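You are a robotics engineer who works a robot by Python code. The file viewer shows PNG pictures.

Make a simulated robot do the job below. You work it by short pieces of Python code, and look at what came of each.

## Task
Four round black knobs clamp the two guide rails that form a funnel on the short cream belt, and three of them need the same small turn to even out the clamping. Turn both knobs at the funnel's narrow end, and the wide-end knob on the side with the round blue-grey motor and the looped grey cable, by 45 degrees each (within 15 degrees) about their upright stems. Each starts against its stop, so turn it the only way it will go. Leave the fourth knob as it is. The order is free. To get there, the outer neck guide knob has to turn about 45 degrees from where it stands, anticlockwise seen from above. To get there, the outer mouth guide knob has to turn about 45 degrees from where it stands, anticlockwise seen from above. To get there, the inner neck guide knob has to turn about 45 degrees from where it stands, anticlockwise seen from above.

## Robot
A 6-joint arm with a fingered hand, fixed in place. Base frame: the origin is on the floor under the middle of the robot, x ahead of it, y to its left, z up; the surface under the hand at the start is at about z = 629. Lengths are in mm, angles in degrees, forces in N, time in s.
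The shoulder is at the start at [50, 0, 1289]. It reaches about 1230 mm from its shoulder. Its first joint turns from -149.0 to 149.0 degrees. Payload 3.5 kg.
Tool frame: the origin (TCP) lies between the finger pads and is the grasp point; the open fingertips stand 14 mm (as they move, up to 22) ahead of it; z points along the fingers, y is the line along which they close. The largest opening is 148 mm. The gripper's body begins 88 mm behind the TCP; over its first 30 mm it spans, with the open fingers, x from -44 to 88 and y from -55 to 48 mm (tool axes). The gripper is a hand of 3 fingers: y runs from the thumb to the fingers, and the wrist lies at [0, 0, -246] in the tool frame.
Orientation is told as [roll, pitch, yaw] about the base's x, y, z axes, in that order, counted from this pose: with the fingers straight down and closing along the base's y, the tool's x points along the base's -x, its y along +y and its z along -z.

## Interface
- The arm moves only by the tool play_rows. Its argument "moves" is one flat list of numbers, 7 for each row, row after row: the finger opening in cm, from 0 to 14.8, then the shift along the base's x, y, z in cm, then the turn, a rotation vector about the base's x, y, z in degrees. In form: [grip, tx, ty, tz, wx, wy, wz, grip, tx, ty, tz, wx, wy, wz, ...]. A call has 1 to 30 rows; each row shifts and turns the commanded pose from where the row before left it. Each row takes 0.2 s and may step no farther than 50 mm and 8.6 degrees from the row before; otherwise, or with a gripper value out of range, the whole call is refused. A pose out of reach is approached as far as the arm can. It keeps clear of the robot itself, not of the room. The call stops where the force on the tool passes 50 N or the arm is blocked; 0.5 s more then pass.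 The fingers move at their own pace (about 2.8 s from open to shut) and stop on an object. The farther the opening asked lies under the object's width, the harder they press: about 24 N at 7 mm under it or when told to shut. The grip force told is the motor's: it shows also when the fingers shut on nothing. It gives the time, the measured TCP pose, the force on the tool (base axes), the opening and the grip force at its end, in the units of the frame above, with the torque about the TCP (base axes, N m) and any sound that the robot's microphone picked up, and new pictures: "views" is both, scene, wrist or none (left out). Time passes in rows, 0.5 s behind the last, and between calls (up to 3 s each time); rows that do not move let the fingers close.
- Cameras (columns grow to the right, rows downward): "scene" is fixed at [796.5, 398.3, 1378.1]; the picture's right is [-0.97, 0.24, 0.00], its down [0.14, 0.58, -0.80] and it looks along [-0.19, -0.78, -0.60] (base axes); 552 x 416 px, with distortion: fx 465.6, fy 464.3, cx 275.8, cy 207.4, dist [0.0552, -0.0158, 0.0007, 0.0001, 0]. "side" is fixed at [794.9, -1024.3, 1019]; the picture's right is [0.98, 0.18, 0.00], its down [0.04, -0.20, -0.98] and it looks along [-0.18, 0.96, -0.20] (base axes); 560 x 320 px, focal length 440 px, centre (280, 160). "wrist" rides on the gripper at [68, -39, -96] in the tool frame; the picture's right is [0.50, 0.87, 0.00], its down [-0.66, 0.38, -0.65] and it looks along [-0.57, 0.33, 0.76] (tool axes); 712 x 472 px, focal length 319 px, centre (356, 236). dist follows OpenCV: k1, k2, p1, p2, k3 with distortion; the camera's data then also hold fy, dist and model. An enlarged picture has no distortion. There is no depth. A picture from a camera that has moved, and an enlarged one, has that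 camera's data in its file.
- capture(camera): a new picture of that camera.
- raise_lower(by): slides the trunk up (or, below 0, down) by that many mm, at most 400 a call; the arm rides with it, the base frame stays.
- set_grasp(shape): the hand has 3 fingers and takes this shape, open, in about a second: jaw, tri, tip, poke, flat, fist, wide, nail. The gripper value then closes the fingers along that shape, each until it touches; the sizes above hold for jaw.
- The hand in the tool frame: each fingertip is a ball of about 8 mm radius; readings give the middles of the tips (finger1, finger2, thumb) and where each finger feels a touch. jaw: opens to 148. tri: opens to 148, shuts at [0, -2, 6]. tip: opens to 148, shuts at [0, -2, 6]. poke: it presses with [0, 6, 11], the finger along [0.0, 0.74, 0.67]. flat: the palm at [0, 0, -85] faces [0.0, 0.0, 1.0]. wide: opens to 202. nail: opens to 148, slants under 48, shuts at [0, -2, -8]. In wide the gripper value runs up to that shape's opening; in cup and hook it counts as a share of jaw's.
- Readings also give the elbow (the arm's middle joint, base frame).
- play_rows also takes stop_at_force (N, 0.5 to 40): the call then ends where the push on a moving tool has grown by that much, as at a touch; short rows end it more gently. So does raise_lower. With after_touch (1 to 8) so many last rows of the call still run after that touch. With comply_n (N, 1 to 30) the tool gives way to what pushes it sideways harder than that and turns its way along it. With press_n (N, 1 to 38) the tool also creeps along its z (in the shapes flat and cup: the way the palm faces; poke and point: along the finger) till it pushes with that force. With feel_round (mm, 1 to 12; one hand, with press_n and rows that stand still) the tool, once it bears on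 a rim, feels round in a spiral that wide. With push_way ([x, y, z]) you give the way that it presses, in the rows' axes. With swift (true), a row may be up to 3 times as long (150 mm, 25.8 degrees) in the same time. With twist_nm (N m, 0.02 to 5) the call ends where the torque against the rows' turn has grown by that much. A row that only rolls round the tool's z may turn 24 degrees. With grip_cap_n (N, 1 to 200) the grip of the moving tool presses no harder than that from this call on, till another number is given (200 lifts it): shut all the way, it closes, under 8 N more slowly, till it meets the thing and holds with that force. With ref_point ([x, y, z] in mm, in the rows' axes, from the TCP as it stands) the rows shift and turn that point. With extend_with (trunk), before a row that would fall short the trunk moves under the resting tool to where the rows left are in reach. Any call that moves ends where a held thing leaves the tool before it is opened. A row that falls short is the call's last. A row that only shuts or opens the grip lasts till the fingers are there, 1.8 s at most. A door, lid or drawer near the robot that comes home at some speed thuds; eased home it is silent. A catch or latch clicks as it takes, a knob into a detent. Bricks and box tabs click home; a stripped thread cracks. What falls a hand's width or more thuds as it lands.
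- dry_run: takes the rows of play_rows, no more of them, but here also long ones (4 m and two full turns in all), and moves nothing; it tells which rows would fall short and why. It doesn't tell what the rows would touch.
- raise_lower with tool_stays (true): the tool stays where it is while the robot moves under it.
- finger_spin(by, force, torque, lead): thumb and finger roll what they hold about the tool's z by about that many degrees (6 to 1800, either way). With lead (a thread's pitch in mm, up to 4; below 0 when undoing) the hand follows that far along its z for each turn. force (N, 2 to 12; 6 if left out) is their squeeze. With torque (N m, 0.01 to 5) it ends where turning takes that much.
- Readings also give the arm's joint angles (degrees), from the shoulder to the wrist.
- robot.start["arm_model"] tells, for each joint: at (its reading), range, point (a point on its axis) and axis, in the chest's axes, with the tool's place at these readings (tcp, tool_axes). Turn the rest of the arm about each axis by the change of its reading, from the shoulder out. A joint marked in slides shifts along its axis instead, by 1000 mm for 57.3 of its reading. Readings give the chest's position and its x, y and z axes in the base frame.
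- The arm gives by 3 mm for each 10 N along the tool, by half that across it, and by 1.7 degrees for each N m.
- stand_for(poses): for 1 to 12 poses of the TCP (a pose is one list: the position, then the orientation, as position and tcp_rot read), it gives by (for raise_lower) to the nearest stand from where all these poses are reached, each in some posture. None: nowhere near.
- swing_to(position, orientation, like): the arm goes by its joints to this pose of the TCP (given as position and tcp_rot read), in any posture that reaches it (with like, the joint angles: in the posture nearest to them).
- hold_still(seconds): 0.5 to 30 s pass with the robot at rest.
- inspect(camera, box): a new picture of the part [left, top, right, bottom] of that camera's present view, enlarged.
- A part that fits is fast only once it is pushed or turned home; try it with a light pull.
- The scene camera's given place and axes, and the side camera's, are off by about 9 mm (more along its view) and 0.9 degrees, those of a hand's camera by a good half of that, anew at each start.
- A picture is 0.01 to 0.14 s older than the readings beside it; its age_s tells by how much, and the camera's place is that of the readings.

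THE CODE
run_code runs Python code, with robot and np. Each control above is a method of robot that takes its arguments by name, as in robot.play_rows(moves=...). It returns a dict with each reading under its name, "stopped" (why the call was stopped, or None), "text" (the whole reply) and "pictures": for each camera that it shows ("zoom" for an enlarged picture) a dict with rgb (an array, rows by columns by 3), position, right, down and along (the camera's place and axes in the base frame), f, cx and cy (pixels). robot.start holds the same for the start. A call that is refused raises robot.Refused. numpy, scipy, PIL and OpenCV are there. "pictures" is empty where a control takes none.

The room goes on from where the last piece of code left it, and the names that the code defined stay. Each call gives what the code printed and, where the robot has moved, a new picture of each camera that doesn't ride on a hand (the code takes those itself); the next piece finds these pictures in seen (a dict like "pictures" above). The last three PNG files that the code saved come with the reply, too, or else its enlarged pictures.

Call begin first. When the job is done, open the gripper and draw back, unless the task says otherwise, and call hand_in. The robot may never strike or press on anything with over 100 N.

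Request:
begin()

```text
The code runs in /workdir/runs/start0.
time_s: 0.0
position: [685.7, -267.0, 1044.4]
tcp_rot: [0.1, 0.0, 0.0]
wrist_force: [0.7, 0.2, -0.4]
ft_torque: [0.0, 0.01, -0.03]
finger_gap: 147.8
gripper_force: 0.0
shape: jaw
fingertips: [[71.4, 40.7, 5.0], [-71.5, 40.5, 6.0], [-0.3, -82.5, 6.3]]
joint angles: [22.7, 0.0, 7.3, 7.0, 0.0, -90.0, -112.7]
elbow: [593.2, -228.9, 1286.1]
trunk travel left (down, up): [-804.0, 166.0]
chest position: [1.6, -0.8, 1288.8]
chest axes: [[1.0, -0.0002, 0.0], [0.0002, 1.0, 0.0], [0.0, 0.0, 1.0]]
at 0 s; pictures: scene, side
```

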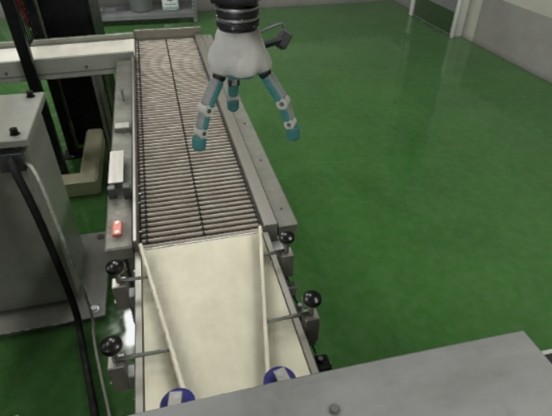

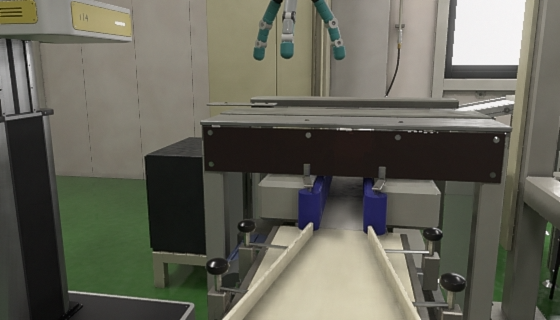

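```python
from PIL import Image
print(robot.start.keys())
print(robot.start['arm_model'])
def save(p,name,scale=1):
    im=Image.fromarray(p['rgb'])
    if scale!=1: im=im.resize((int(im.width*scale),int(im.height*scale)),Image.LANCZOS)
    im.save(name)
r=robot.capture(camera='wrist')
w=r['pictures']['wrist']; save(w,'w.png',1.5)
print({k:v for k,v in w.items() if k!='rgb'})
r=robot.capture(camera='scene'); s=r['pictures']['scene']; save(s,'s.png',2)
print({k:v for k,v in s.items() if k!='rgb'})
r=robot.capture(camera='side'); sd=r['pictures']['side']; save(sd,'sd.png',2)
print({k:v for k,v in sd.items() if k!='rgb'})
```

```text
dict_keys(['stopped', 'text', 'time_s', 'position', 'tcp_rot', 'wrist_force', 'ft_torque', 'finger_gap', 'gripper_force', 'shape', 'fingertips', 'joint angles', 'elbow', 'trunk travel left (down, up)', 'chest position', 'chest axes', 'pictures', 'arm_model'])
{'at': [22.75, 0.0, 7.25, 7.02, 0.0, -89.99, -112.74], 'range': [[-147.0, 147.0], [0.0, 0.0], [0.0, 16.0], [0.0, 16.0], [-164.0, 164.0], [-115.0, 115.0], [-172.0, 172.0]], 'point': [[50.0, 0.0, -109.9], [50.0, 0.0, 0.1], [461.8, -172.7, 0.1], [593.3, -227.8, 0.1], [593.3, -227.8, 0.1], [685.6, -266.5, 0.1], [685.6, -266.5, -64.9]], 'axis': [[0.0, 0.0, -1.0], [0.0, 0.0, 0.0], [0.9222, -0.3866, 0.0], [0.9222, -0.3866, 0.0], [0.9222, -0.3866, 0.0], [-0.3866, -0.9222, 0.0], [0.0002, -0.0001, -1.0]], 'slides': [False, False, True, True, False, False, False], 'tcp': [685.6, -266.5, -245.6], 'tool_axes': [[-1.0, 0.0002, -0.0002], [0.0002, 1.0, -0.0001], [0.0002, -0.0001, -1.0]]}
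{'position': array([ 618.3, -305.7, 1140.2]), 'right': array([-0.4999,  0.8661, -0.0015]), 'down': array([0.6552, 0.3792, 0.6533]), 'along': array([ 0.5664,  0.3256, -0.7571]), 'f': 319.1, 'cx': 356.0, 'cy': 236.0, 'age_s': 0.018}
{'position': array([ 796.5,  398.3, 1378.1]), 'right': array([-0.9711,  0.2386,  0.    ]), 'down': array([ 0.1434,  0.5835, -0.7994]), 'along': array([-0.1907, -0.7763, -0.6009]), 'f': 465.6, 'cx': 275.8, 'cy': 207.4, 'fy': 464.3, 'dist': array([ 0.0552, -0.0158,  0.0007,  0.0001,  0.    ]), 'model': 'radial', 'age_s': 0.075}
{'position': array([  794.9, -1024.3,  1019. ]), 'right': array([0.983 , 0.1836, 0.    ]), 'down': array([ 0.0375, -0.2006, -0.979 ]), 'along': array([-0.1798,  0.9623, -0.2041]), 'f': 439.6, 'cx': 280.0, 'cy': 160.0, 'age_s': 0.108}
at 0 s; pictures: w.png, s.png, sd.png
```

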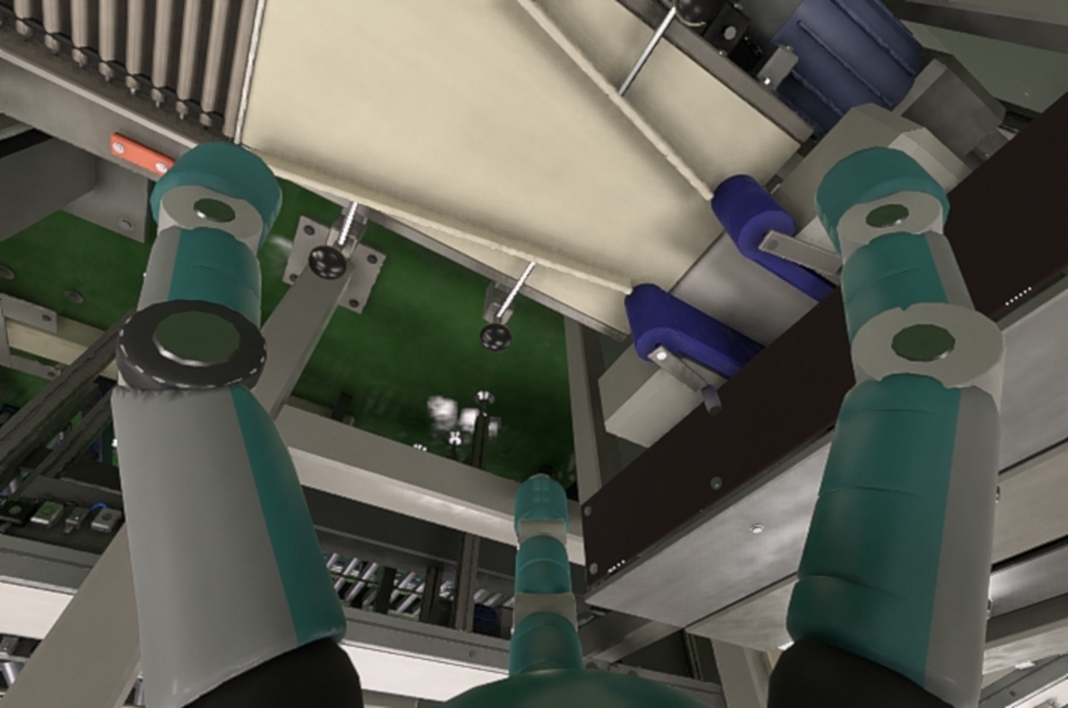

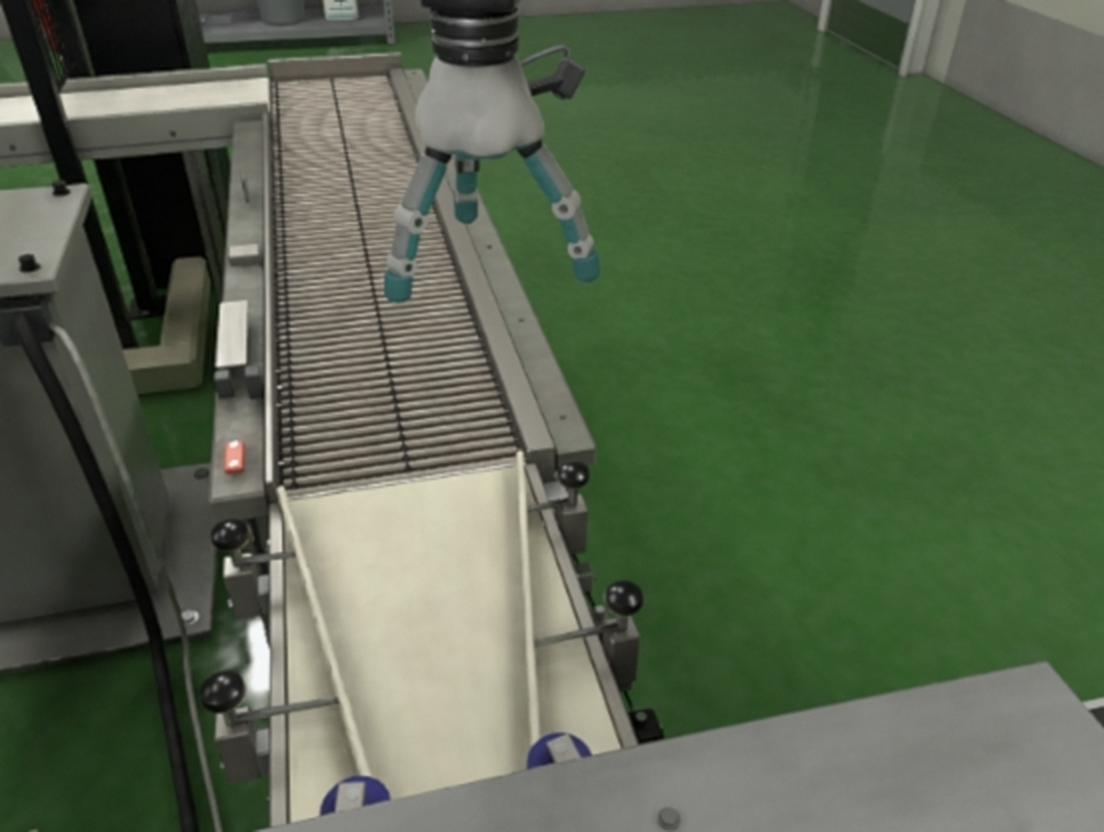

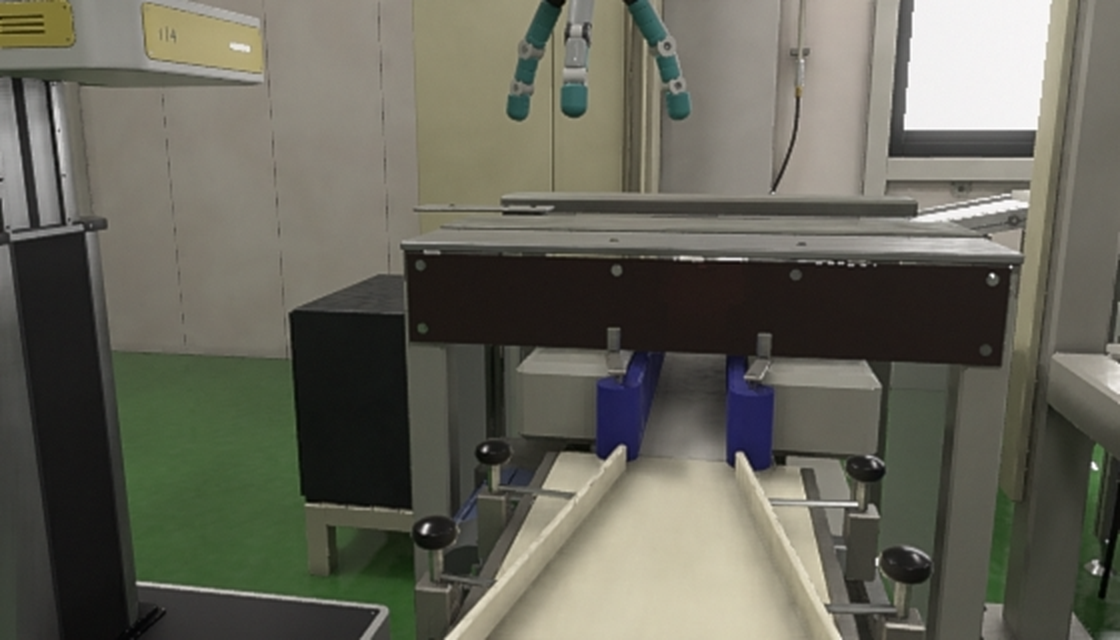

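```python
import cv2
def ray(p,u,v):
    if 'dist' in p and p['dist'] is not None:
        K=np.array([[p['f'],0,p['cx']],[0,p.get('fy',p['f']),p['cy']],[0,0,1]])
        x,y=cv2.undistortPoints(np.array([[[u,v]]],float),K,np.array(p['dist']))[0,0]
    else:
        x=(u-p['cx'])/p['f']; y=(v-p['cy'])/p['f']
    d=np.array(p['along'])+x*np.array(p['right'])+y*np.array(p['down'])
    return np.array(p['position'],float),d/np.linalg.norm(d)
def tri(rays):
    A=np.zeros((3,3));b=np.zeros(3)
    for o,d in rays:
        M=np.eye(3)-np.outer(d,d);A+=M;b+=M@o
    X=np.linalg.solve(A,b)
    return X,[round(float(np.linalg.norm(np.cross(X-o,d))),1) for o,d in rays]
def proj(p,X):
    d=np.array(X)-p['position']
    z=d@p['along']
    return np.array([p['cx']+p['f']*(d@p['right'])/z,p['cy']+p['f']*(d@p['down'])/z])
obs={'near_mouth':[(s,573/2,475/2),(sd,435/2,532/2)],
'near_neck':[(s,624/2,597/2),(sd,493/2,452/2),(w,693/1.5,6/1.5)],
'far_mouth':[(s,230/2,535/2),(sd,905/2,564/2),(w,327/1.5,262/1.5)],
'far_neck':[(s,223/2,691/2),(sd,865/2,468/2),(w,495/1.5,337/1.5)]}
for k,o in obs.items():
    print(k,tri([ray(*a) for a in o]))
z=robot.inspect(camera='side',box=[170,190,310,320])['pictures']['zoom']; save(z,'z1.png')
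z=robot.inspect(camera='scene',box=[240,210,380,390])['pictures']['zoom']; save(z,'z2.png')
z=robot.inspect(camera='scene',box=[40,230,190,416])['pictures']['zoom']; save(z,'z3.png')
```

```text
near_mouth (array([ 574.95248359, -374.39188602,  694.03655771]), [7.8, 7.8])
near_neck (array([ 580.10967966, -184.6065894 ,  696.34850522]), [3.1, 12.8, 10.8])
far_mouth (array([ 947.1274575 , -363.37681612,  696.81958085]), [5.7, 6.0, 3.6])
far_neck (array([ 946.93602989, -164.85843618,  698.11203482]), [5.5, 6.9, 4.5])
at 0 s; pictures: z1.png, z2.png, z3.png
```

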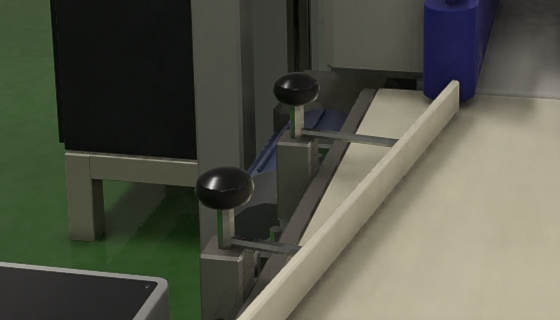

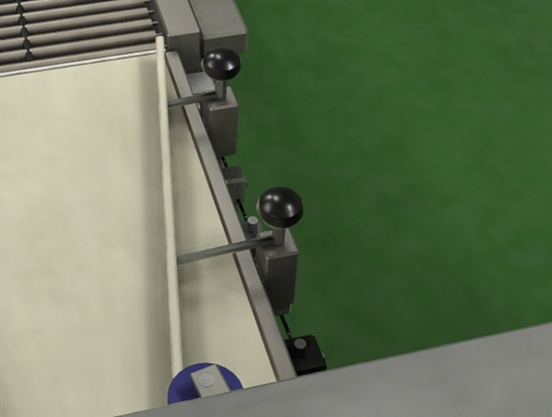

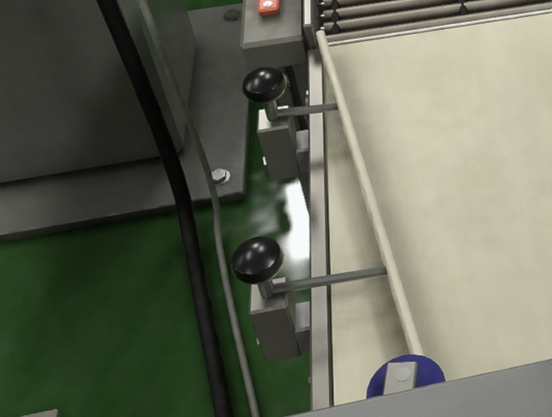

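```python
print('top front left',tri([ray(s,1045/2,662/2),ray(sd,403/2,244/2)]))
print('top front right',tri([ray(w,583/1.5,596/1.5),ray(sd,1021/2,259/2)]))
print('bottom front right',tri([ray(w,581/1.5,503/1.5),ray(sd,1003/2,365/2)]))
print('bolt',tri([ray(s,668/2,818/2),ray(sd,614/2,240/2),ray(w,1000/1.5,400/1.5)][:2]))
print('blue left',tri([ray(s,560/2,745/2),ray(sd,617/2,378/2),ray(w,771/1.5,241/1.5)]))
print('blue right',tri([ray(s,351/2,793/2),ray(sd,752/2,380/2),ray(w,661/1.5,354/1.5)]))
print(robot.stand_for(poses=[[947,-165,700,0,0,0],[580,-185,700,0,0,0],[575,-374,700,0,0,0]])['text'])
z=robot.inspect(camera='wrist',box=[420,0,712,194])['pictures']['zoom']; save(z,'z1.png')
z=robot.inspect(camera='side',box=[0,0,280,160])['pictures']['zoom']; save(z,'z2.png')
```

```text
top front left (array([379.66881489,  84.44664627, 875.1137356 ]), [6.0, 6.0])
top front right (array([1132.26485617,   62.22318909,  881.00830415]), [0.0, 0.0])
bottom front right (array([1125.15005718,   65.21472791,  752.73445789]), [1.4, 1.4])
bolt (array([658.18658459, 135.97838381, 882.37387705]), [7.3, 7.3])
blue left (array([684.87367165, -14.56652941, 737.87981286]), [3.7, 9.3, 5.9])
blue right (array([842.26609825, -12.15705949, 741.71799326]), [5.5, 9.0, 4.3])
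by: None
at 0 s; pictures: scene, side, z1.png, z2.png
```

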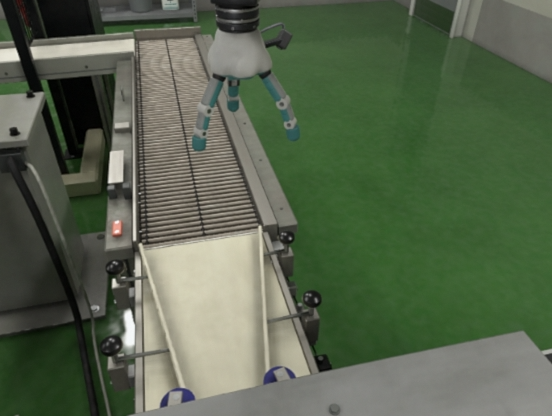

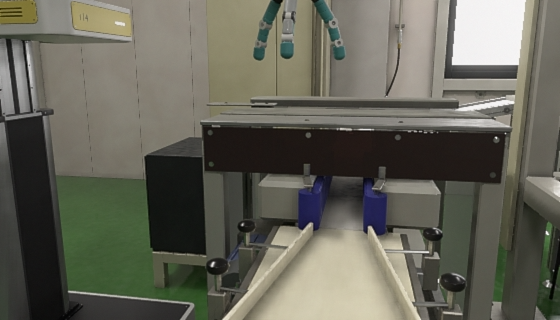

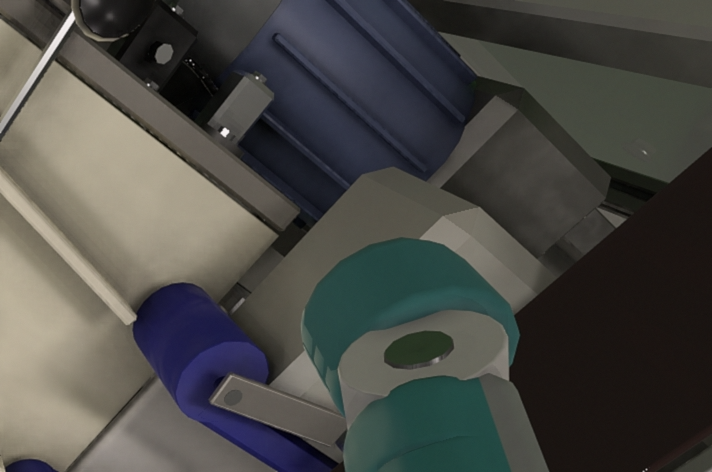

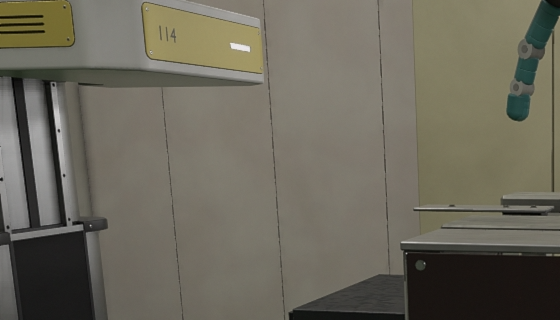

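```python
for P in [[947,-165,700],[580,-185,700],[575,-374,700],[685,-267,700],[685,-267,800],[685,-267,900],[947,-165,1044],[580,-185,1044]]:
    print(P,[robot.stand_for(poses=[P+[0,0,yw]])['text'] for yw in (0,90,-90)])
print(robot.dry_run(moves=[14.8,0,0,-20,0,0,0])['text'])
print(robot.dry_run(moves=[14.8,26,10,0,0,0,0])['text'])
print(robot.dry_run(moves=[14.8,-10,8,0,0,0,0])['text'])
for a in (45,90,135,180,-45,-90,-135): print(a,robot.dry_run(moves=[14.8,0,0,0,0,0,a])['text'])
```

```text
[947, -165, 700] ['by: None', 'by: None', 'by: None']
[580, -185, 700] ['by: None', 'by: None', 'by: None']
[575, -374, 700] ['by: None', 'by: None', 'by: None']
[685, -267, 700] ['by: None', 'by: None', 'by: None']
[685, -267, 800] ['by: None', 'by: None', 'by: None']
[685, -267, 900] ['by: None', 'by: None', 'by: None']
[947, -165, 1044] ['by: 0.0', 'by: 0.0', 'by: 0.0']
[580, -185, 1044] ['by: 0.0', 'by: 0.0', 'by: 0.0']
would fall short: row 1 (row 1: the arm can't take that pose from this posture; short by 199.0 mm and 0.0 degrees; the last pose is in reach with the trunk moved by -200.0 mm; with extend_with the robot looks for a place from which the rows are in reach)
fingertips at the last pose, as now bent (base frame): [[615.0, -225.0, 838.0], [757.0, -225.0, 838.0], [686.0, -348.0, 838.0]]
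every row is in reach
fingertips at the last pose, as now bent (base frame): [[875.0, -125.0, 1038.0], [1017.0, -125.0, 1038.0], [946.0, -248.0, 1038.0]]
every row is in reach
fingertips at the last pose, as now bent (base frame): [[515.0, -145.0, 1038.0], [657.0, -145.0, 1038.0], [586.0, -268.0, 1038.0]]
45 every row is in reach
fingertips at the last pose, as now bent (base frame): [[606.0, -288.0, 1038.0], [707.0, -187.0, 1038.0], [744.0, -324.0, 1038.0]]
90 would fall short: row 1 (row 1: joint 6 at its end (1 is at the shoulder); short by 1.0 mm and 31.0 degrees; another posture of the arm reaches the last pose; with extend_with the robot looks for a place from which the rows are in reach)
fingertips at the last pose, as now bent (base frame): [[645.0, -337.0, 1038.0], [645.0, -195.0, 1038.0], [768.0, -266.0, 1038.0]]
135 would fall short: row 1 (row 1: joint 6 at its end (1 is at the shoulder); short by 2.0 mm and 76.0 degrees; another posture of the arm reaches the last pose; with extend_with the robot looks for a place from which the rows are in reach)
fingertips at the last pose, as now bent (base frame): [[707.0, -346.0, 1038.0], [606.0, -245.0, 1038.0], [744.0, -209.0, 1038.0]]
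180 would fall short: row 1 (row 1: joint 6 at its end (1 is at the shoulder); short by 1.0 mm and 120.0 degrees; another posture of the arm reaches the last pose; with extend_with the robot looks for a place from which the rows are in reach)
fingertips at the last pose, as now bent (base frame): [[757.0, -307.0, 1038.0], [615.0, -307.0, 1038.0], [686.0, -184.0, 1038.0]]
-45 every row is in reach
fingertips at the last pose, as now bent (base frame): [[664.0, -187.0, 1038.0], [765.0, -288.0, 1038.0], [628.0, -324.0, 1038.0]]
-90 every row is in reach
fingertips at the last pose, as now bent (base frame): [[727.0, -195.0, 1038.0], [727.0, -337.0, 1038.0], [604.0, -266.0, 1038.0]]
-135 every row is in reach
fingertips at the last pose, as now bent (base frame): [[765.0, -245.0, 1038.0], [664.0, -346.0, 1038.0], [628.0, -208.0, 1038.0]]
at 0 s; pictures: scene, side
```

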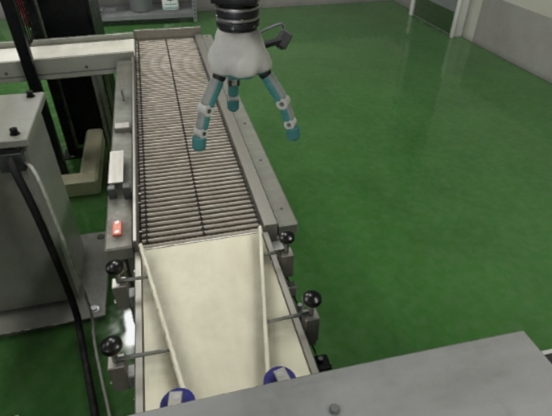

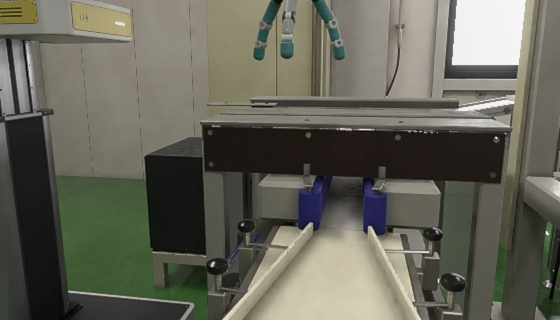

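```python
from scipy.spatial.transform import Rotation as Rot
st={'r':robot.start}
def show(r):
    st['r']=r
    print({k:r.get(k) for k in ['stopped','time_s','position','tcp_rot','wrist_force','ft_torque','finger_gap','gripper_force']})
    return r
def go(xy=None,dyaw=0,grip=14.8,step=25,astep=7,dz=0,**kw):
    r=st['r']; p=np.array(r['position'])
    d=np.zeros(3); d[2]=dz
    if xy is not None: d[:2]=np.array(xy)-p[:2]
    n=int(max(1,np.ceil(np.linalg.norm(d)/step),np.ceil(abs(dyaw)/astep)))
    rows=[[grip,*(d/n/10),0,0,dyaw/n] for i in range(n)]
    for i in range(0,n,30):
        r=robot.play_rows(moves=[float(v) for row in rows[i:i+30] for v in row],**kw)
        st['r']=r
        if r['stopped']: break
    return show(r)
def cap(name=None,scale=1.5):
    p=robot.capture(camera='wrist')['pictures']['wrist']
    if name: save(p,name,scale)
    return p
go(dyaw=-90); w1=cap('w1.png')
go(dyaw=-90); w2=cap('w2.png')
print(st['r']['text'])
```

```text
{'stopped': None, 'time_s': 3.0, 'position': [683.5, -265.7, 1044.2], 'tcp_rot': [-0.2, -0.1, -90.1], 'wrist_force': [0.2, -0.1, -1.6], 'ft_torque': [0.02, 0.0, 0.0], 'finger_gap': 147.8, 'gripper_force': 0.1}
{'stopped': None, 'time_s': 6.0, 'position': [686.0, -265.7, 1043.7], 'tcp_rot': [0.0, -0.1, -180.0], 'wrist_force': [-0.5, 0.2, -0.4], 'ft_torque': [-0.03, -0.01, 0.01], 'finger_gap': 147.8, 'gripper_force': 0.1}
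time_s: 6.0
position: [686.0, -265.7, 1043.7]
tcp_rot: [0.0, -0.1, -180.0]
wrist_force: [-0.5, 0.2, -0.4]
ft_torque: [-0.03, -0.01, 0.01]
finger_gap: 147.8
gripper_force: 0.1
shape: jaw
fingertips: [[71.4, 40.7, 5.0], [-71.5, 40.5, 6.0], [-0.3, -82.5, 6.3]]
joint angles: [22.7, 0.0, 7.2, 7.0, -0.1, -90.0, 67.3]
elbow: [594.3, -222.8, 1289.1]
joints allow a turn about the tool's z of: [100.0, -240.0]
trunk travel left (down, up): [-804.0, 166.0]
chest position: [1.6, -0.8, 1288.8]
chest axes: [[1.0, 0.0, 0.0], [0.0, 1.0, 0.0], [0.0, 0.0, 1.0]]
at 6 s; pictures: scene, side, w1.png, w2.png
```

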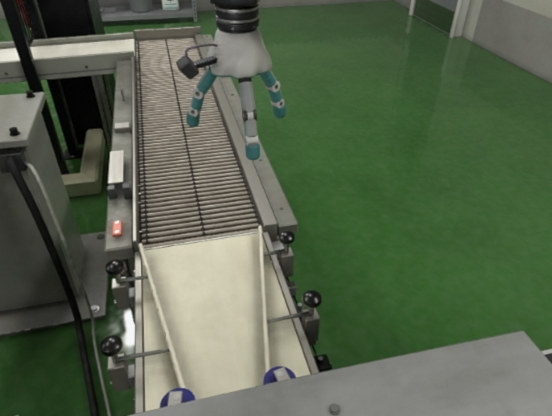

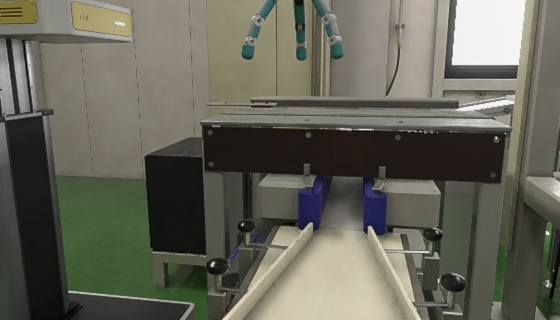

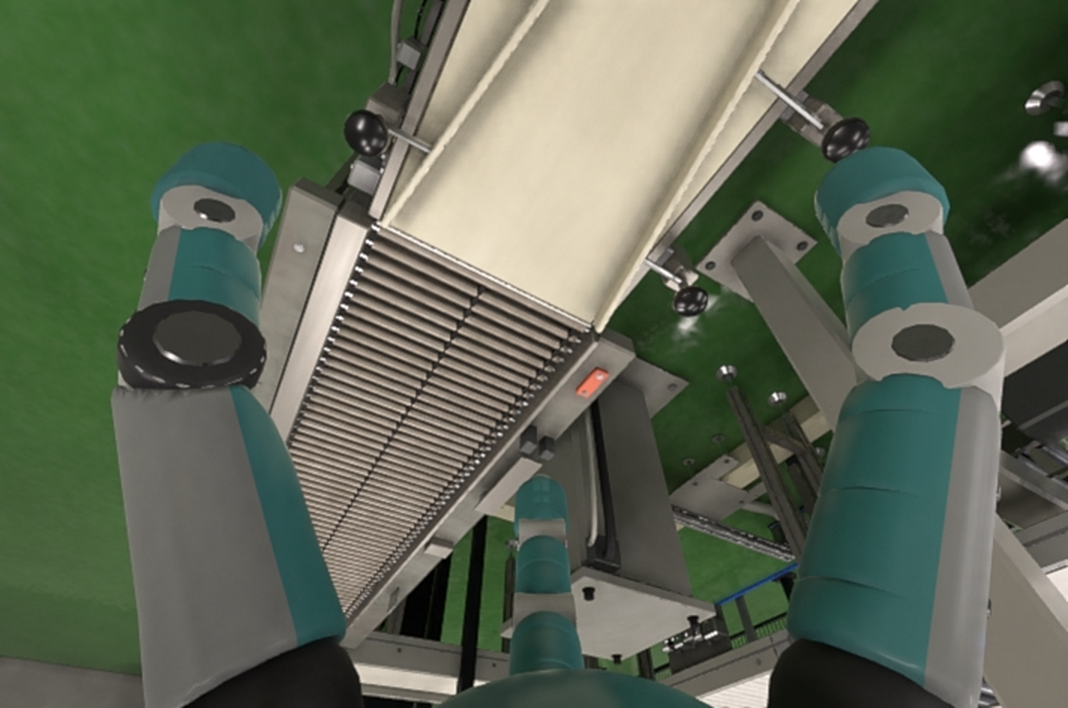

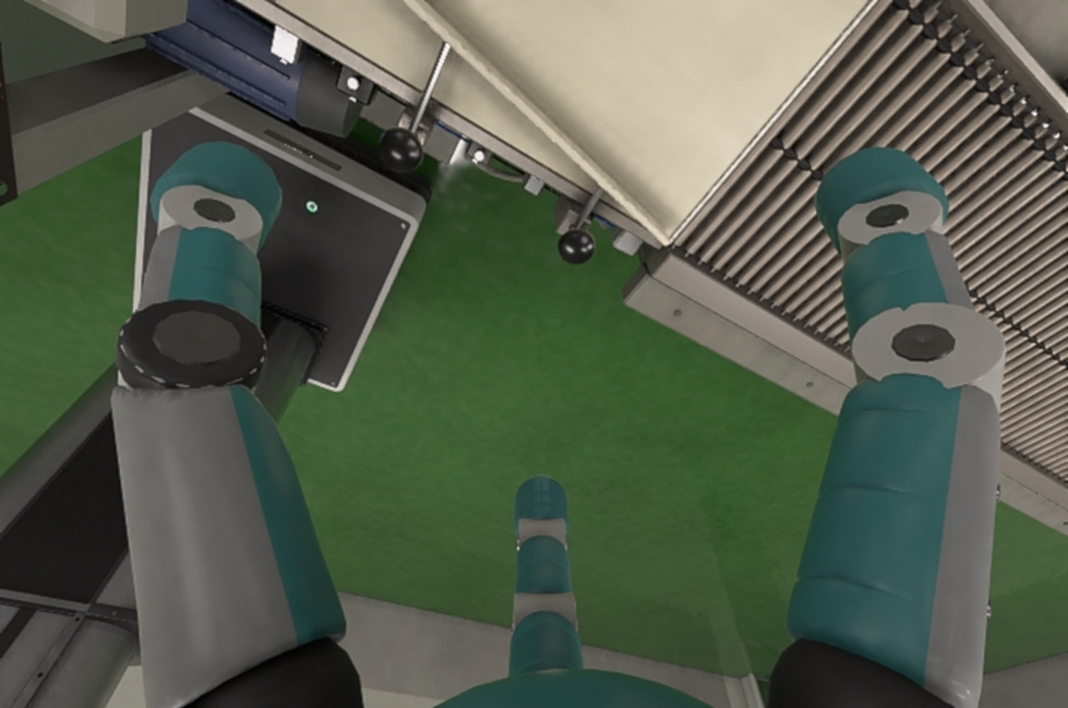

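```python
go(xy=[500,-280],dyaw=150)
show(robot.raise_lower(by=-170))
w3=cap('w3.png')
print(w3['position'])
```

```text
{'stopped': None, 'time_s': 10.8, 'position': [499.3, -281.1, 1043.4], 'tcp_rot': [0.1, 0.2, -29.6], 'wrist_force': [-0.3, 0.4, 0.5], 'ft_torque': [0.02, 0.02, -0.01], 'finger_gap': 147.8, 'gripper_force': 0.1}
{'stopped': None, 'time_s': 13.1, 'position': [499.3, -282.0, 872.6], 'tcp_rot': [0.1, 0.2, -29.8], 'wrist_force': [-0.6, -0.9, -0.3], 'ft_torque': [0.02, 0.01, 0.0], 'finger_gap': 147.8, 'gripper_force': 0.1}
[ 420.  -280.6  969.6]
at 13 s; pictures: scene, side, w3.png
```

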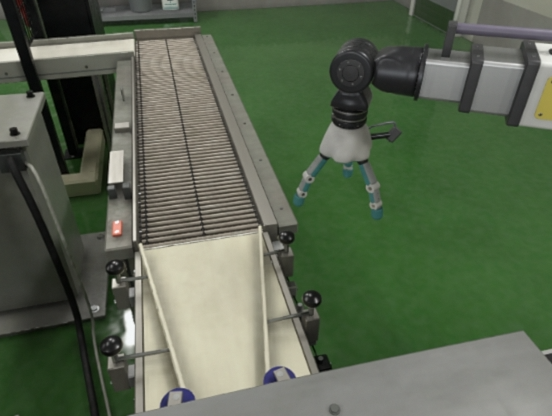

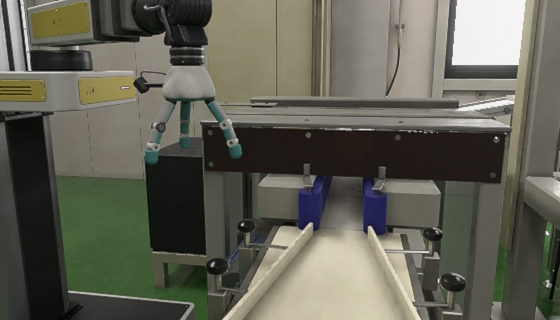

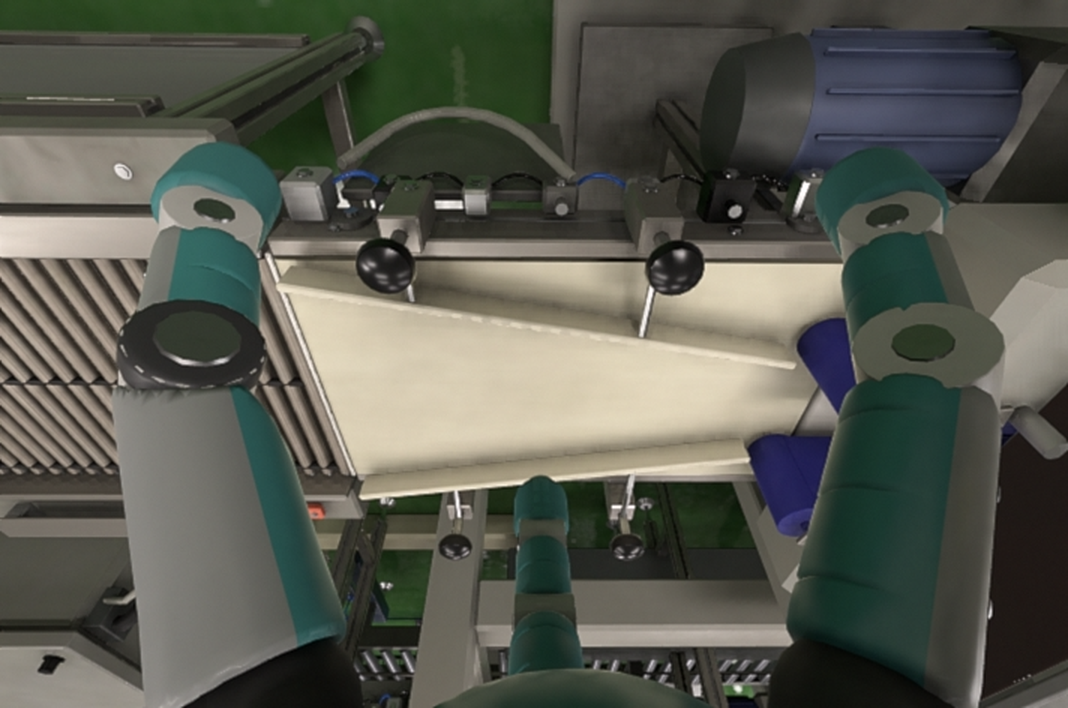

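```python
obs={'near_mouth':[(w1,366,133),(w2,577,245),(w3,386,266)],
'near_neck':[(w2,402,149),(w3,675,266)],
'far_mouth':[(w,327,262),(w1,690,300),(w3,455,546)],
'far_neck':[(w,495,337),(w1,845,139),(w3,627,546)]}
K={}
for k,o in obs.items():
    K[k],e=tri([ray(a[0],a[1]/1.5,a[2]/1.5) for a in o]); print(k,K[k],e)
z=robot.inspect(camera='wrist',box=[200,110,320,200])['pictures']['zoom']; save(z,'z1.png')
z=robot.inspect(camera='wrist',box=[385,110,505,200])['pictures']['zoom']; save(z,'z2.png')
z=robot.inspect(camera='side',box=[190,215,280,305])['pictures']['zoom']; save(z,'z3.png',2)
```

```text
near_mouth [ 577.82012417 -378.05973065  703.57695565] [4.4, 4.4, 5.1]
near_neck [ 574.90154975 -193.53528438  704.93159516] [3.1, 3.1]
far_mouth [ 944.80152931 -369.72077233  698.987942  ] [3.6, 4.3, 2.2]
far_neck [ 946.80515469 -172.74028065  698.29369243] [3.9, 4.6, 2.4]
at 13 s; pictures: z1.png, z2.png, z3.png
```

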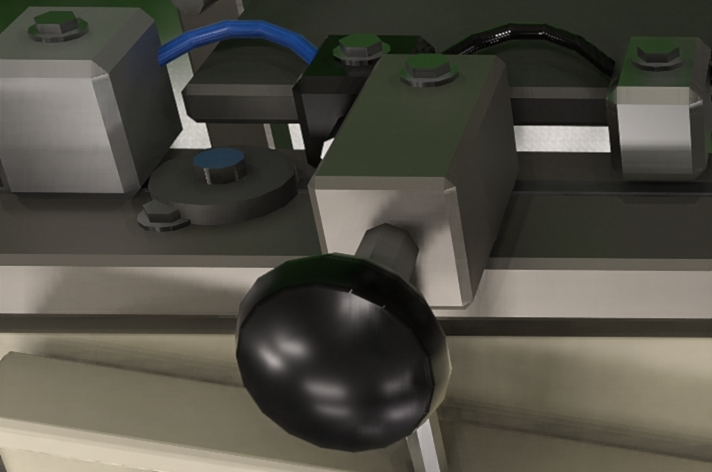

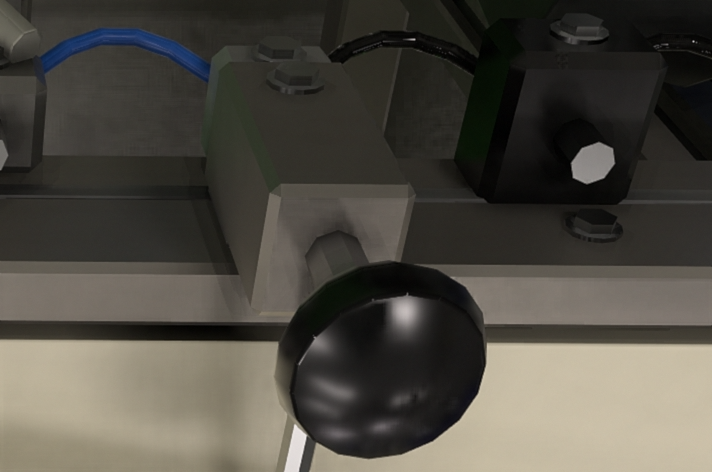

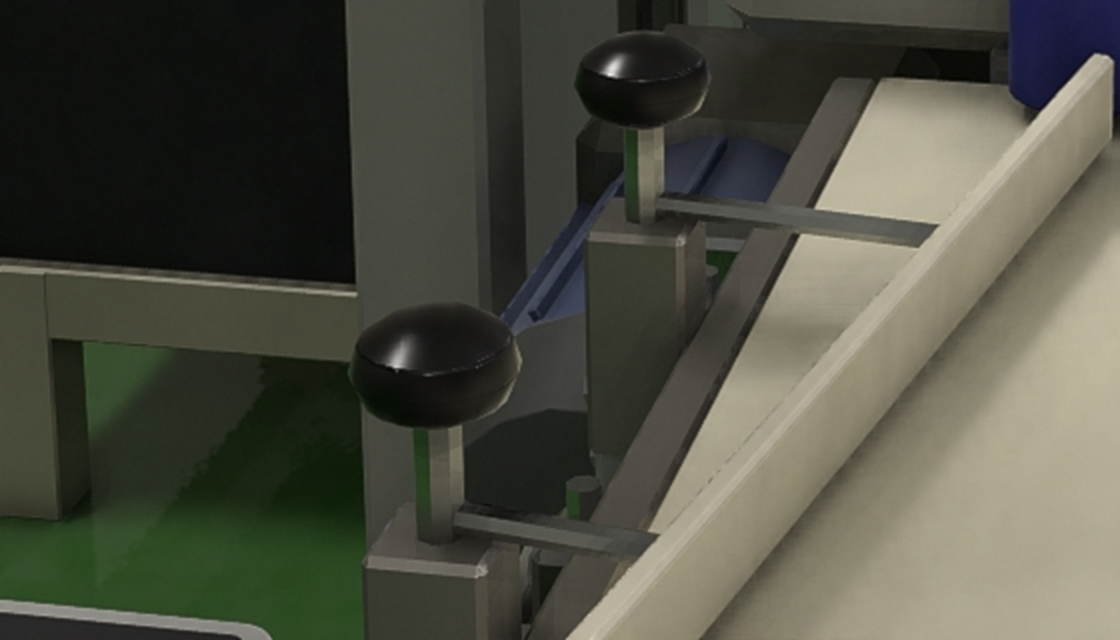

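```python
go(xy=[577,-378])
show(robot.set_grasp(shape='tri'))
show(robot.raise_lower(by=-100))
def zoomat(X,half=45,name=None,cam='wrist',scale=1):
    p=robot.capture(camera=cam)['pictures'][cam]
    u,v=proj(p,X); H,W=p['rgb'].shape[:2]
    hw=half*W/H
    l=int(round(np.clip(u-hw,0,W-2*hw)));t=int(round(np.clip(v-half,0,H-2*half)))
    z=robot.inspect(camera=cam,box=[l,t,int(l+2*hw),int(t+2*half)])['pictures']['zoom']
    if name: save(z,name,scale)
    return z
w4=cap('w4.png')
za=zoomat(K['near_mouth'],name='z1.png')
print({k:v for k,v in za.items() if k!='rgb'})
print(st['r']['text'])
```

```text
{'stopped': None, 'time_s': 14.6, 'position': [575.6, -377.5, 873.2], 'tcp_rot': [0.1, 0.2, -29.8], 'wrist_force': [0.7, 0.5, 0.1], 'ft_torque': [-0.03, 0.0, -0.02], 'finger_gap': 147.8, 'gripper_force': 0.0}
{'stopped': None, 'time_s': 15.5, 'position': [576.0, -377.3, 873.2], 'tcp_rot': [0.1, 0.2, -29.8], 'wrist_force': [0.1, -0.1, -0.3], 'ft_torque': [-0.01, 0.0, -0.02], 'finger_gap': 147.8, 'gripper_force': 0.1}
{'stopped': None, 'time_s': 17.2, 'position': [574.7, -377.7, 773.2], 'tcp_rot': [0.1, 0.2, -29.8], 'wrist_force': [0.9, -0.7, -0.1], 'ft_torque': [0.01, -0.02, 0.01], 'finger_gap': 147.8, 'gripper_force': 0.0}
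{'position': array([ 498.2, -378. ,  871.1]), 'right': array([-0.0027,  1.    ,  0.0018]), 'down': array([0.7575, 0.0008, 0.6529]), 'along': array([ 0.6529,  0.0032, -0.7575]), 'f': 1673.5, 'cx': 363.9, 'cy': 697.5, 'age_s': 0.014}
time_s: 17.2
position: [574.7, -377.7, 773.2]
tcp_rot: [0.1, 0.2, -29.8]
wrist_force: [0.9, -0.7, -0.1]
ft_torque: [0.01, -0.02, 0.01]
finger_gap: 147.8
gripper_force: 0.0
shape: tri
fingertips: [[71.4, 40.7, 5.0], [-71.5, 40.5, 6.0], [-0.3, -82.5, 6.3]]
joint angles: [35.7, 0.0, 6.1, 5.9, 0.1, -90.2, -95.9]
elbow: [495.3, -318.9, 1019.6]
trunk travel left (down, up): [-534.0, 436.0]
chest position: [-0.3, -0.0, 1019.2]
chest axes: [[1.0, 0.0, 0.0], [0.0, 1.0, 0.0], [0.0, 0.0, 1.0]]
at 17 s; pictures: scene, side, w4.png, z1.png
```

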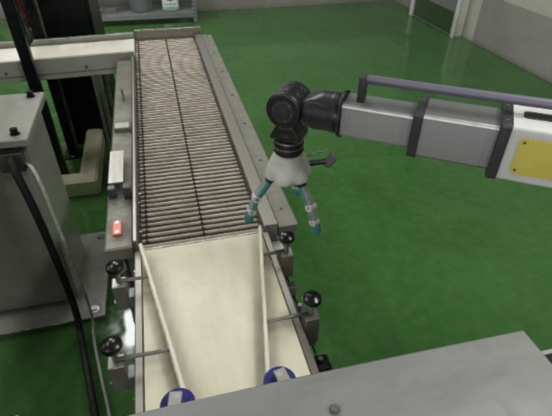

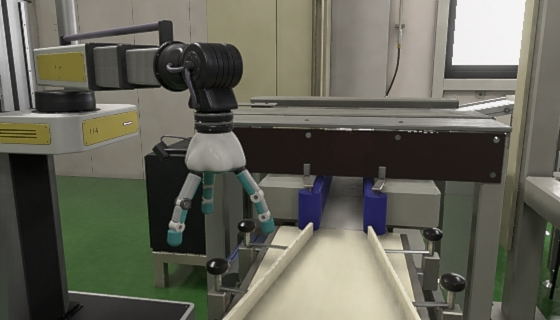

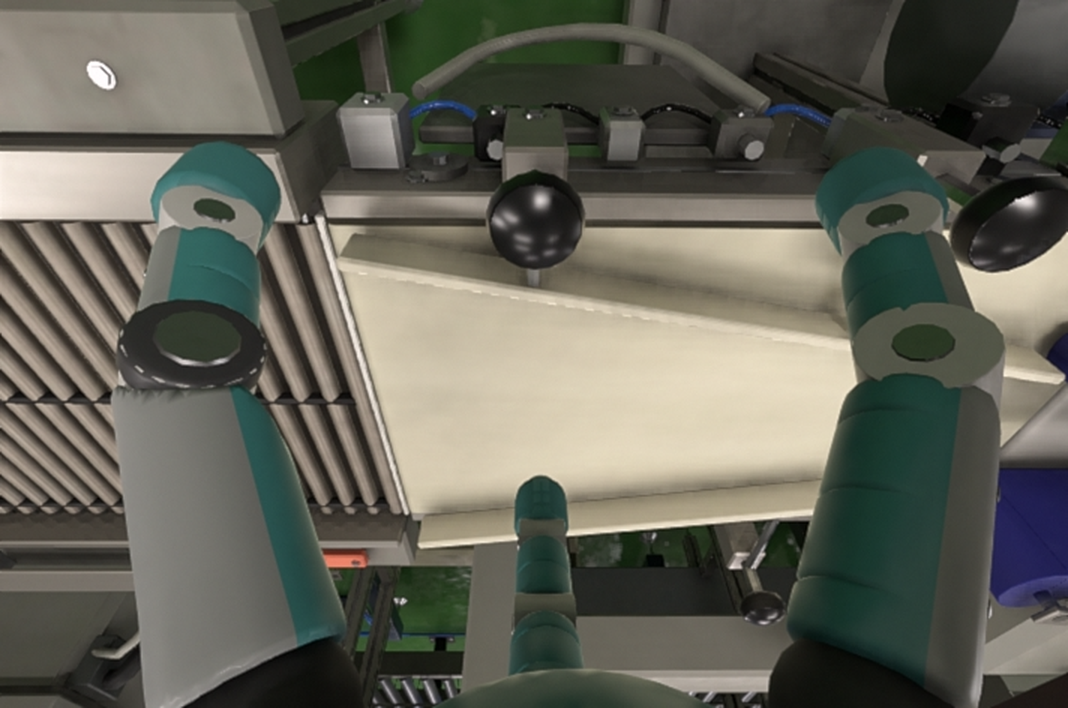

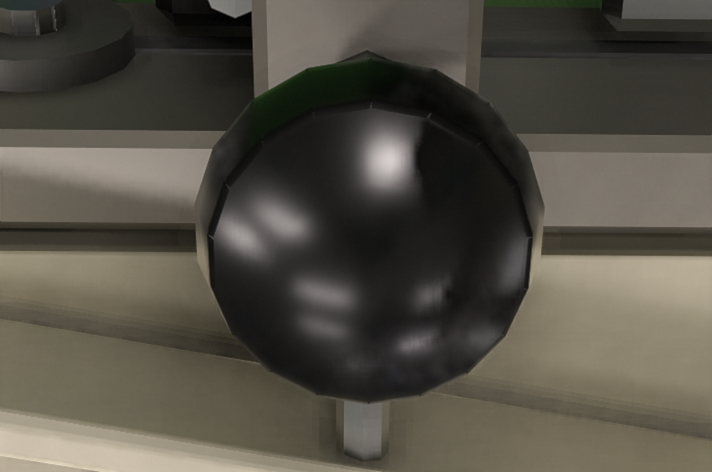

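```python
go(dyaw=-90); zb=zoomat(K['near_mouth'],name='z2.png'); w5=cap()
go(dyaw=-90); zc=zoomat(K['near_mouth'],name='z3.png'); w6=cap()
for z in (zb,zc): print({k:v for k,v in z.items() if k!='rgb'})
```

```text
{'stopped': None, 'time_s': 20.1, 'position': [574.7, -377.8, 773.3], 'tcp_rot': [0.1, 0.0, -120.1], 'wrist_force': [1.0, -0.1, -0.1], 'ft_torque': [0.0, -0.01, 0.03], 'finger_gap': 147.8, 'gripper_force': 0.0}
{'stopped': None, 'time_s': 23.1, 'position': [574.5, -377.9, 773.2], 'tcp_rot': [-0.1, -0.1, 149.9], 'wrist_force': [0.2, -0.5, 0.5], 'ft_torque': [0.03, 0.0, 0.02], 'finger_gap': 147.8, 'gripper_force': 0.0}
{'position': array([ 577. , -298.7,  870.4]), 'right': array([ 1.0e+00, -2.2e-03,  4.0e-04]), 'down': array([-0.0019, -0.7577,  0.6526]), 'along': array([-0.0011, -0.6526, -0.7577]), 'f': 1673.5, 'cx': 348.1, 'cy': 692.3, 'age_s': 0.035}
{'position': array([ 654.4, -376.9,  871.5]), 'right': array([-0.0026, -1.    , -0.0034]), 'down': array([-7.562e-01, -1.000e-04,  6.544e-01]), 'along': array([-0.6544,  0.0042, -0.7562]), 'f': 1673.5, 'cx': 337.6, 'cy': 729.0, 'age_s': 0.044}
at 23 s; pictures: scene, side, z2.png, z3.png
```

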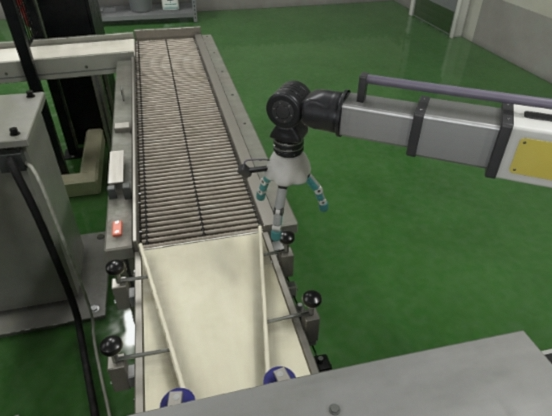

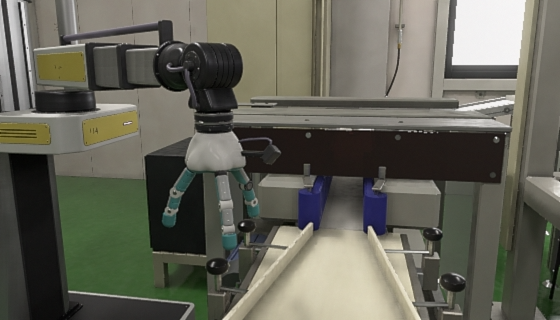

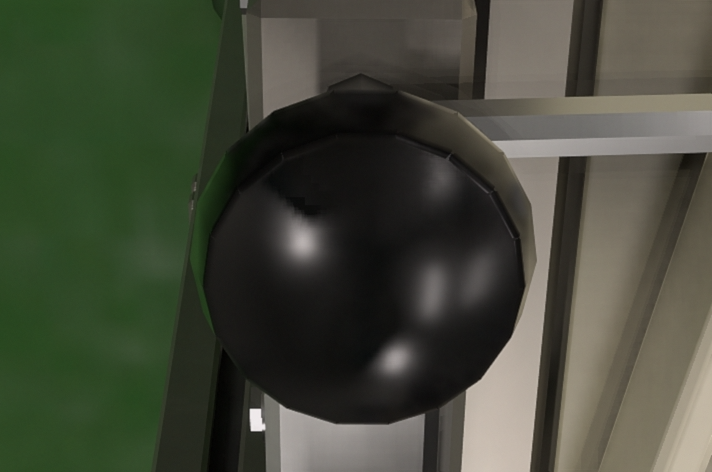

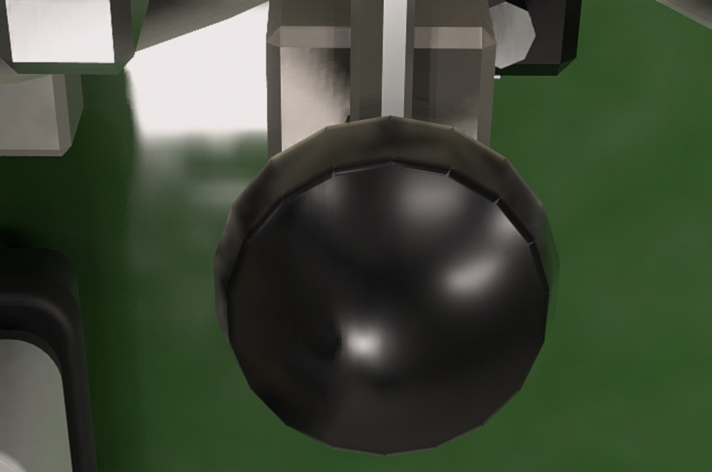

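```python
from scipy.optimize import least_squares
OBS=[]
for k,o in obs.items():
    for a in o: OBS.append((k,a[0],a[1]/1.5,a[2]/1.5,1.0))
OBS+=[('near_mouth',za,370,230.5,3),('near_mouth',zb,363.5,255,3),('near_mouth',zc,387,285,3),('far_mouth',w4,763/1.5,607/1.5,1)]
names=list(obs.keys())
def corr(p,c):
    R=np.array([p['right'],p['down'],p['along']]).T
    U,_,Vt=np.linalg.svd(R);R=U@Vt
    R2=R@Rot.from_rotvec(np.radians(c[3:])).as_matrix()
    q=dict(p);q['position']=np.array(p['position'])+R@c[:3];q['right'],q['down'],q['along']=R2.T
    return q
def ba():
    def res(x):
        c=x[:6];P=x[6:].reshape(-1,3);out=[]
        for k,p,u,v,sg in OBS:
            out+=list((proj(corr(p,c),P[names.index(k)])-[u,v])/sg)
        out+=list(c[:3]/4)+list(c[3:]/0.5)
        return np.array(out)
    x0=np.r_[np.zeros(6),np.concatenate([K[k] for k in names])]
    f=least_squares(res,x0)
    cov=np.linalg.inv(f.jac.T@f.jac);sdv=np.sqrt(np.diag(cov))
    print('cam',f.x[:6].round(2),sdv[:6].round(2));print('res',f.fun.round(1))
    for i,k in enumerate(names):
        K[k]=f.x[6+3*i:9+3*i];print(k,K[k].round(1),sdv[6+3*i:9+3*i].round(1))
    return f.x[:6]
C=ba()
d=(K['near_mouth']-corr(za,C)['position'])@corr(za,C)['along'];print('diam',350*d/za['f'])
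```

```text
cam [ -7.68  -9.38 -10.24  -2.07  -1.01   7.62] [0.57 2.76 3.12 0.17 0.15 0.19]
res [-10.3   7.9  -1.6 -11.    4.5   7.7  -3.1   0.2  -2.3   0.6  31.1  -0.2
 -11.9 -34.1  45.1  13.7 -11.4   5.3  -5.   -3.9   9.6  -0.6   6.   -4.3
  -0.1   0.6   5.8  -1.6 -69.6  24.2  -1.9  -2.3  -2.6  -4.1  -2.   15.2]
near_mouth [ 573.7 -379.1  697.5] [0.2 0.2 4.3]
near_neck [ 588.6 -195.5  707. ] [1.  0.9 4.6]
far_mouth [ 859.  -332.8  772.6] [1.4 1.1 4.3]
far_neck [ 964.4 -201.9  718.8] [2.9 1.6 5.3]
diam 39.54899954407086
at 23 s; pictures: none, as the robot has not moved
```

```python
OBS[-1]=('far_neck',w4,763/1.5,607/1.5,1)
C=ba()
d=(K['near_mouth']-corr(za,C)['position'])@corr(za,C)['along'];print('diam',350*d/za['f'])
```

```text
cam [-3.15 -4.54 -4.24  0.06  0.06  0.11] [0.53 2.76 3.13 0.16 0.15 0.2 ]
res [-0.1  0.1 -0.1 -0.1 -0.1  0.9 -0.7 -0.1 -0.5  0.   0.2 -0.6  0.4  0.5
  0.1  0.   0.4 -0.6  0.3  0.5  0.1  0.2  1.8  0.3 -2.3  1.3  0.6 -1.9
 -0.  -0.2 -0.8 -1.1 -1.1  0.1  0.1  0.2]
near_mouth [ 575.  -379.   694.4] [0.2 0.2 4.4]
near_neck [ 575.3 -189.4  692.7] [1.  1.  4.7]
far_mouth [ 945.3 -373.   692.6] [2.9 1.6 5.3]
far_neck [ 946.4 -172.9  693.3] [1.9 1.6 4.5]
diam 39.37752059271797
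at 23 s; pictures: none, as the robot has not moved
```

```python
go(xy=K['near_mouth'][:2],dyaw=180)
r=show(robot.play_rows(moves=[6.5,0,0,0,0,0,0]*3))
print(r['text'])
w7=cap('w7.png')
z=robot.inspect(camera='side',box=[150,190,290,310])['pictures']['zoom']; save(z,'z3.png',1.5)
```

```text
{'stopped': None, 'time_s': 28.6, 'position': [576.5, -378.3, 772.6], 'tcp_rot': [0.2, 0.1, -29.8], 'wrist_force': [-0.1, 0.8, -0.1], 'ft_torque': [-0.03, -0.03, 0.01], 'finger_gap': 147.8, 'gripper_force': 0.0}
{'stopped': None, 'time_s': 30.9, 'position': [576.5, -378.3, 772.6], 'tcp_rot': [0.1, 0.1, -30.1], 'wrist_force': [0.2, 0.4, -0.2], 'ft_torque': [-0.01, 0.02, -0.02], 'finger_gap': 64.0, 'gripper_force': 0.1}
time_s: 30.9
position: [576.5, -378.3, 772.6]
tcp_rot: [0.1, 0.1, -30.1]
wrist_force: [0.2, 0.4, -0.2]
mean force: [-0.15, -0.08, -0.15]
ft_torque: [-0.01, 0.02, -0.02]
finger_gap: 64.0
gripper_force: 0.1
shape: tri
fingertips: [[34.8, 19.5, 6.3], [-35.2, 19.3, 4.4], [0.0, -40.1, 6.2]]
joint angles: [35.7, 0.0, 6.0, 5.9, 0.1, -90.1, -95.8]
elbow: [495.4, -319.2, 1022.6]
joints allow a turn about the tool's z of: [260.0, -70.0]
trunk travel left (down, up): [-534.0, 436.0]
chest position: [-0.3, -0.0, 1019.2]
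chest axes: [[1.0, 0.0, 0.0], [0.0, 1.0, 0.0], [0.0, 0.0, 1.0]]
at 31 s; pictures: scene, side, w7.png, z3.png
```

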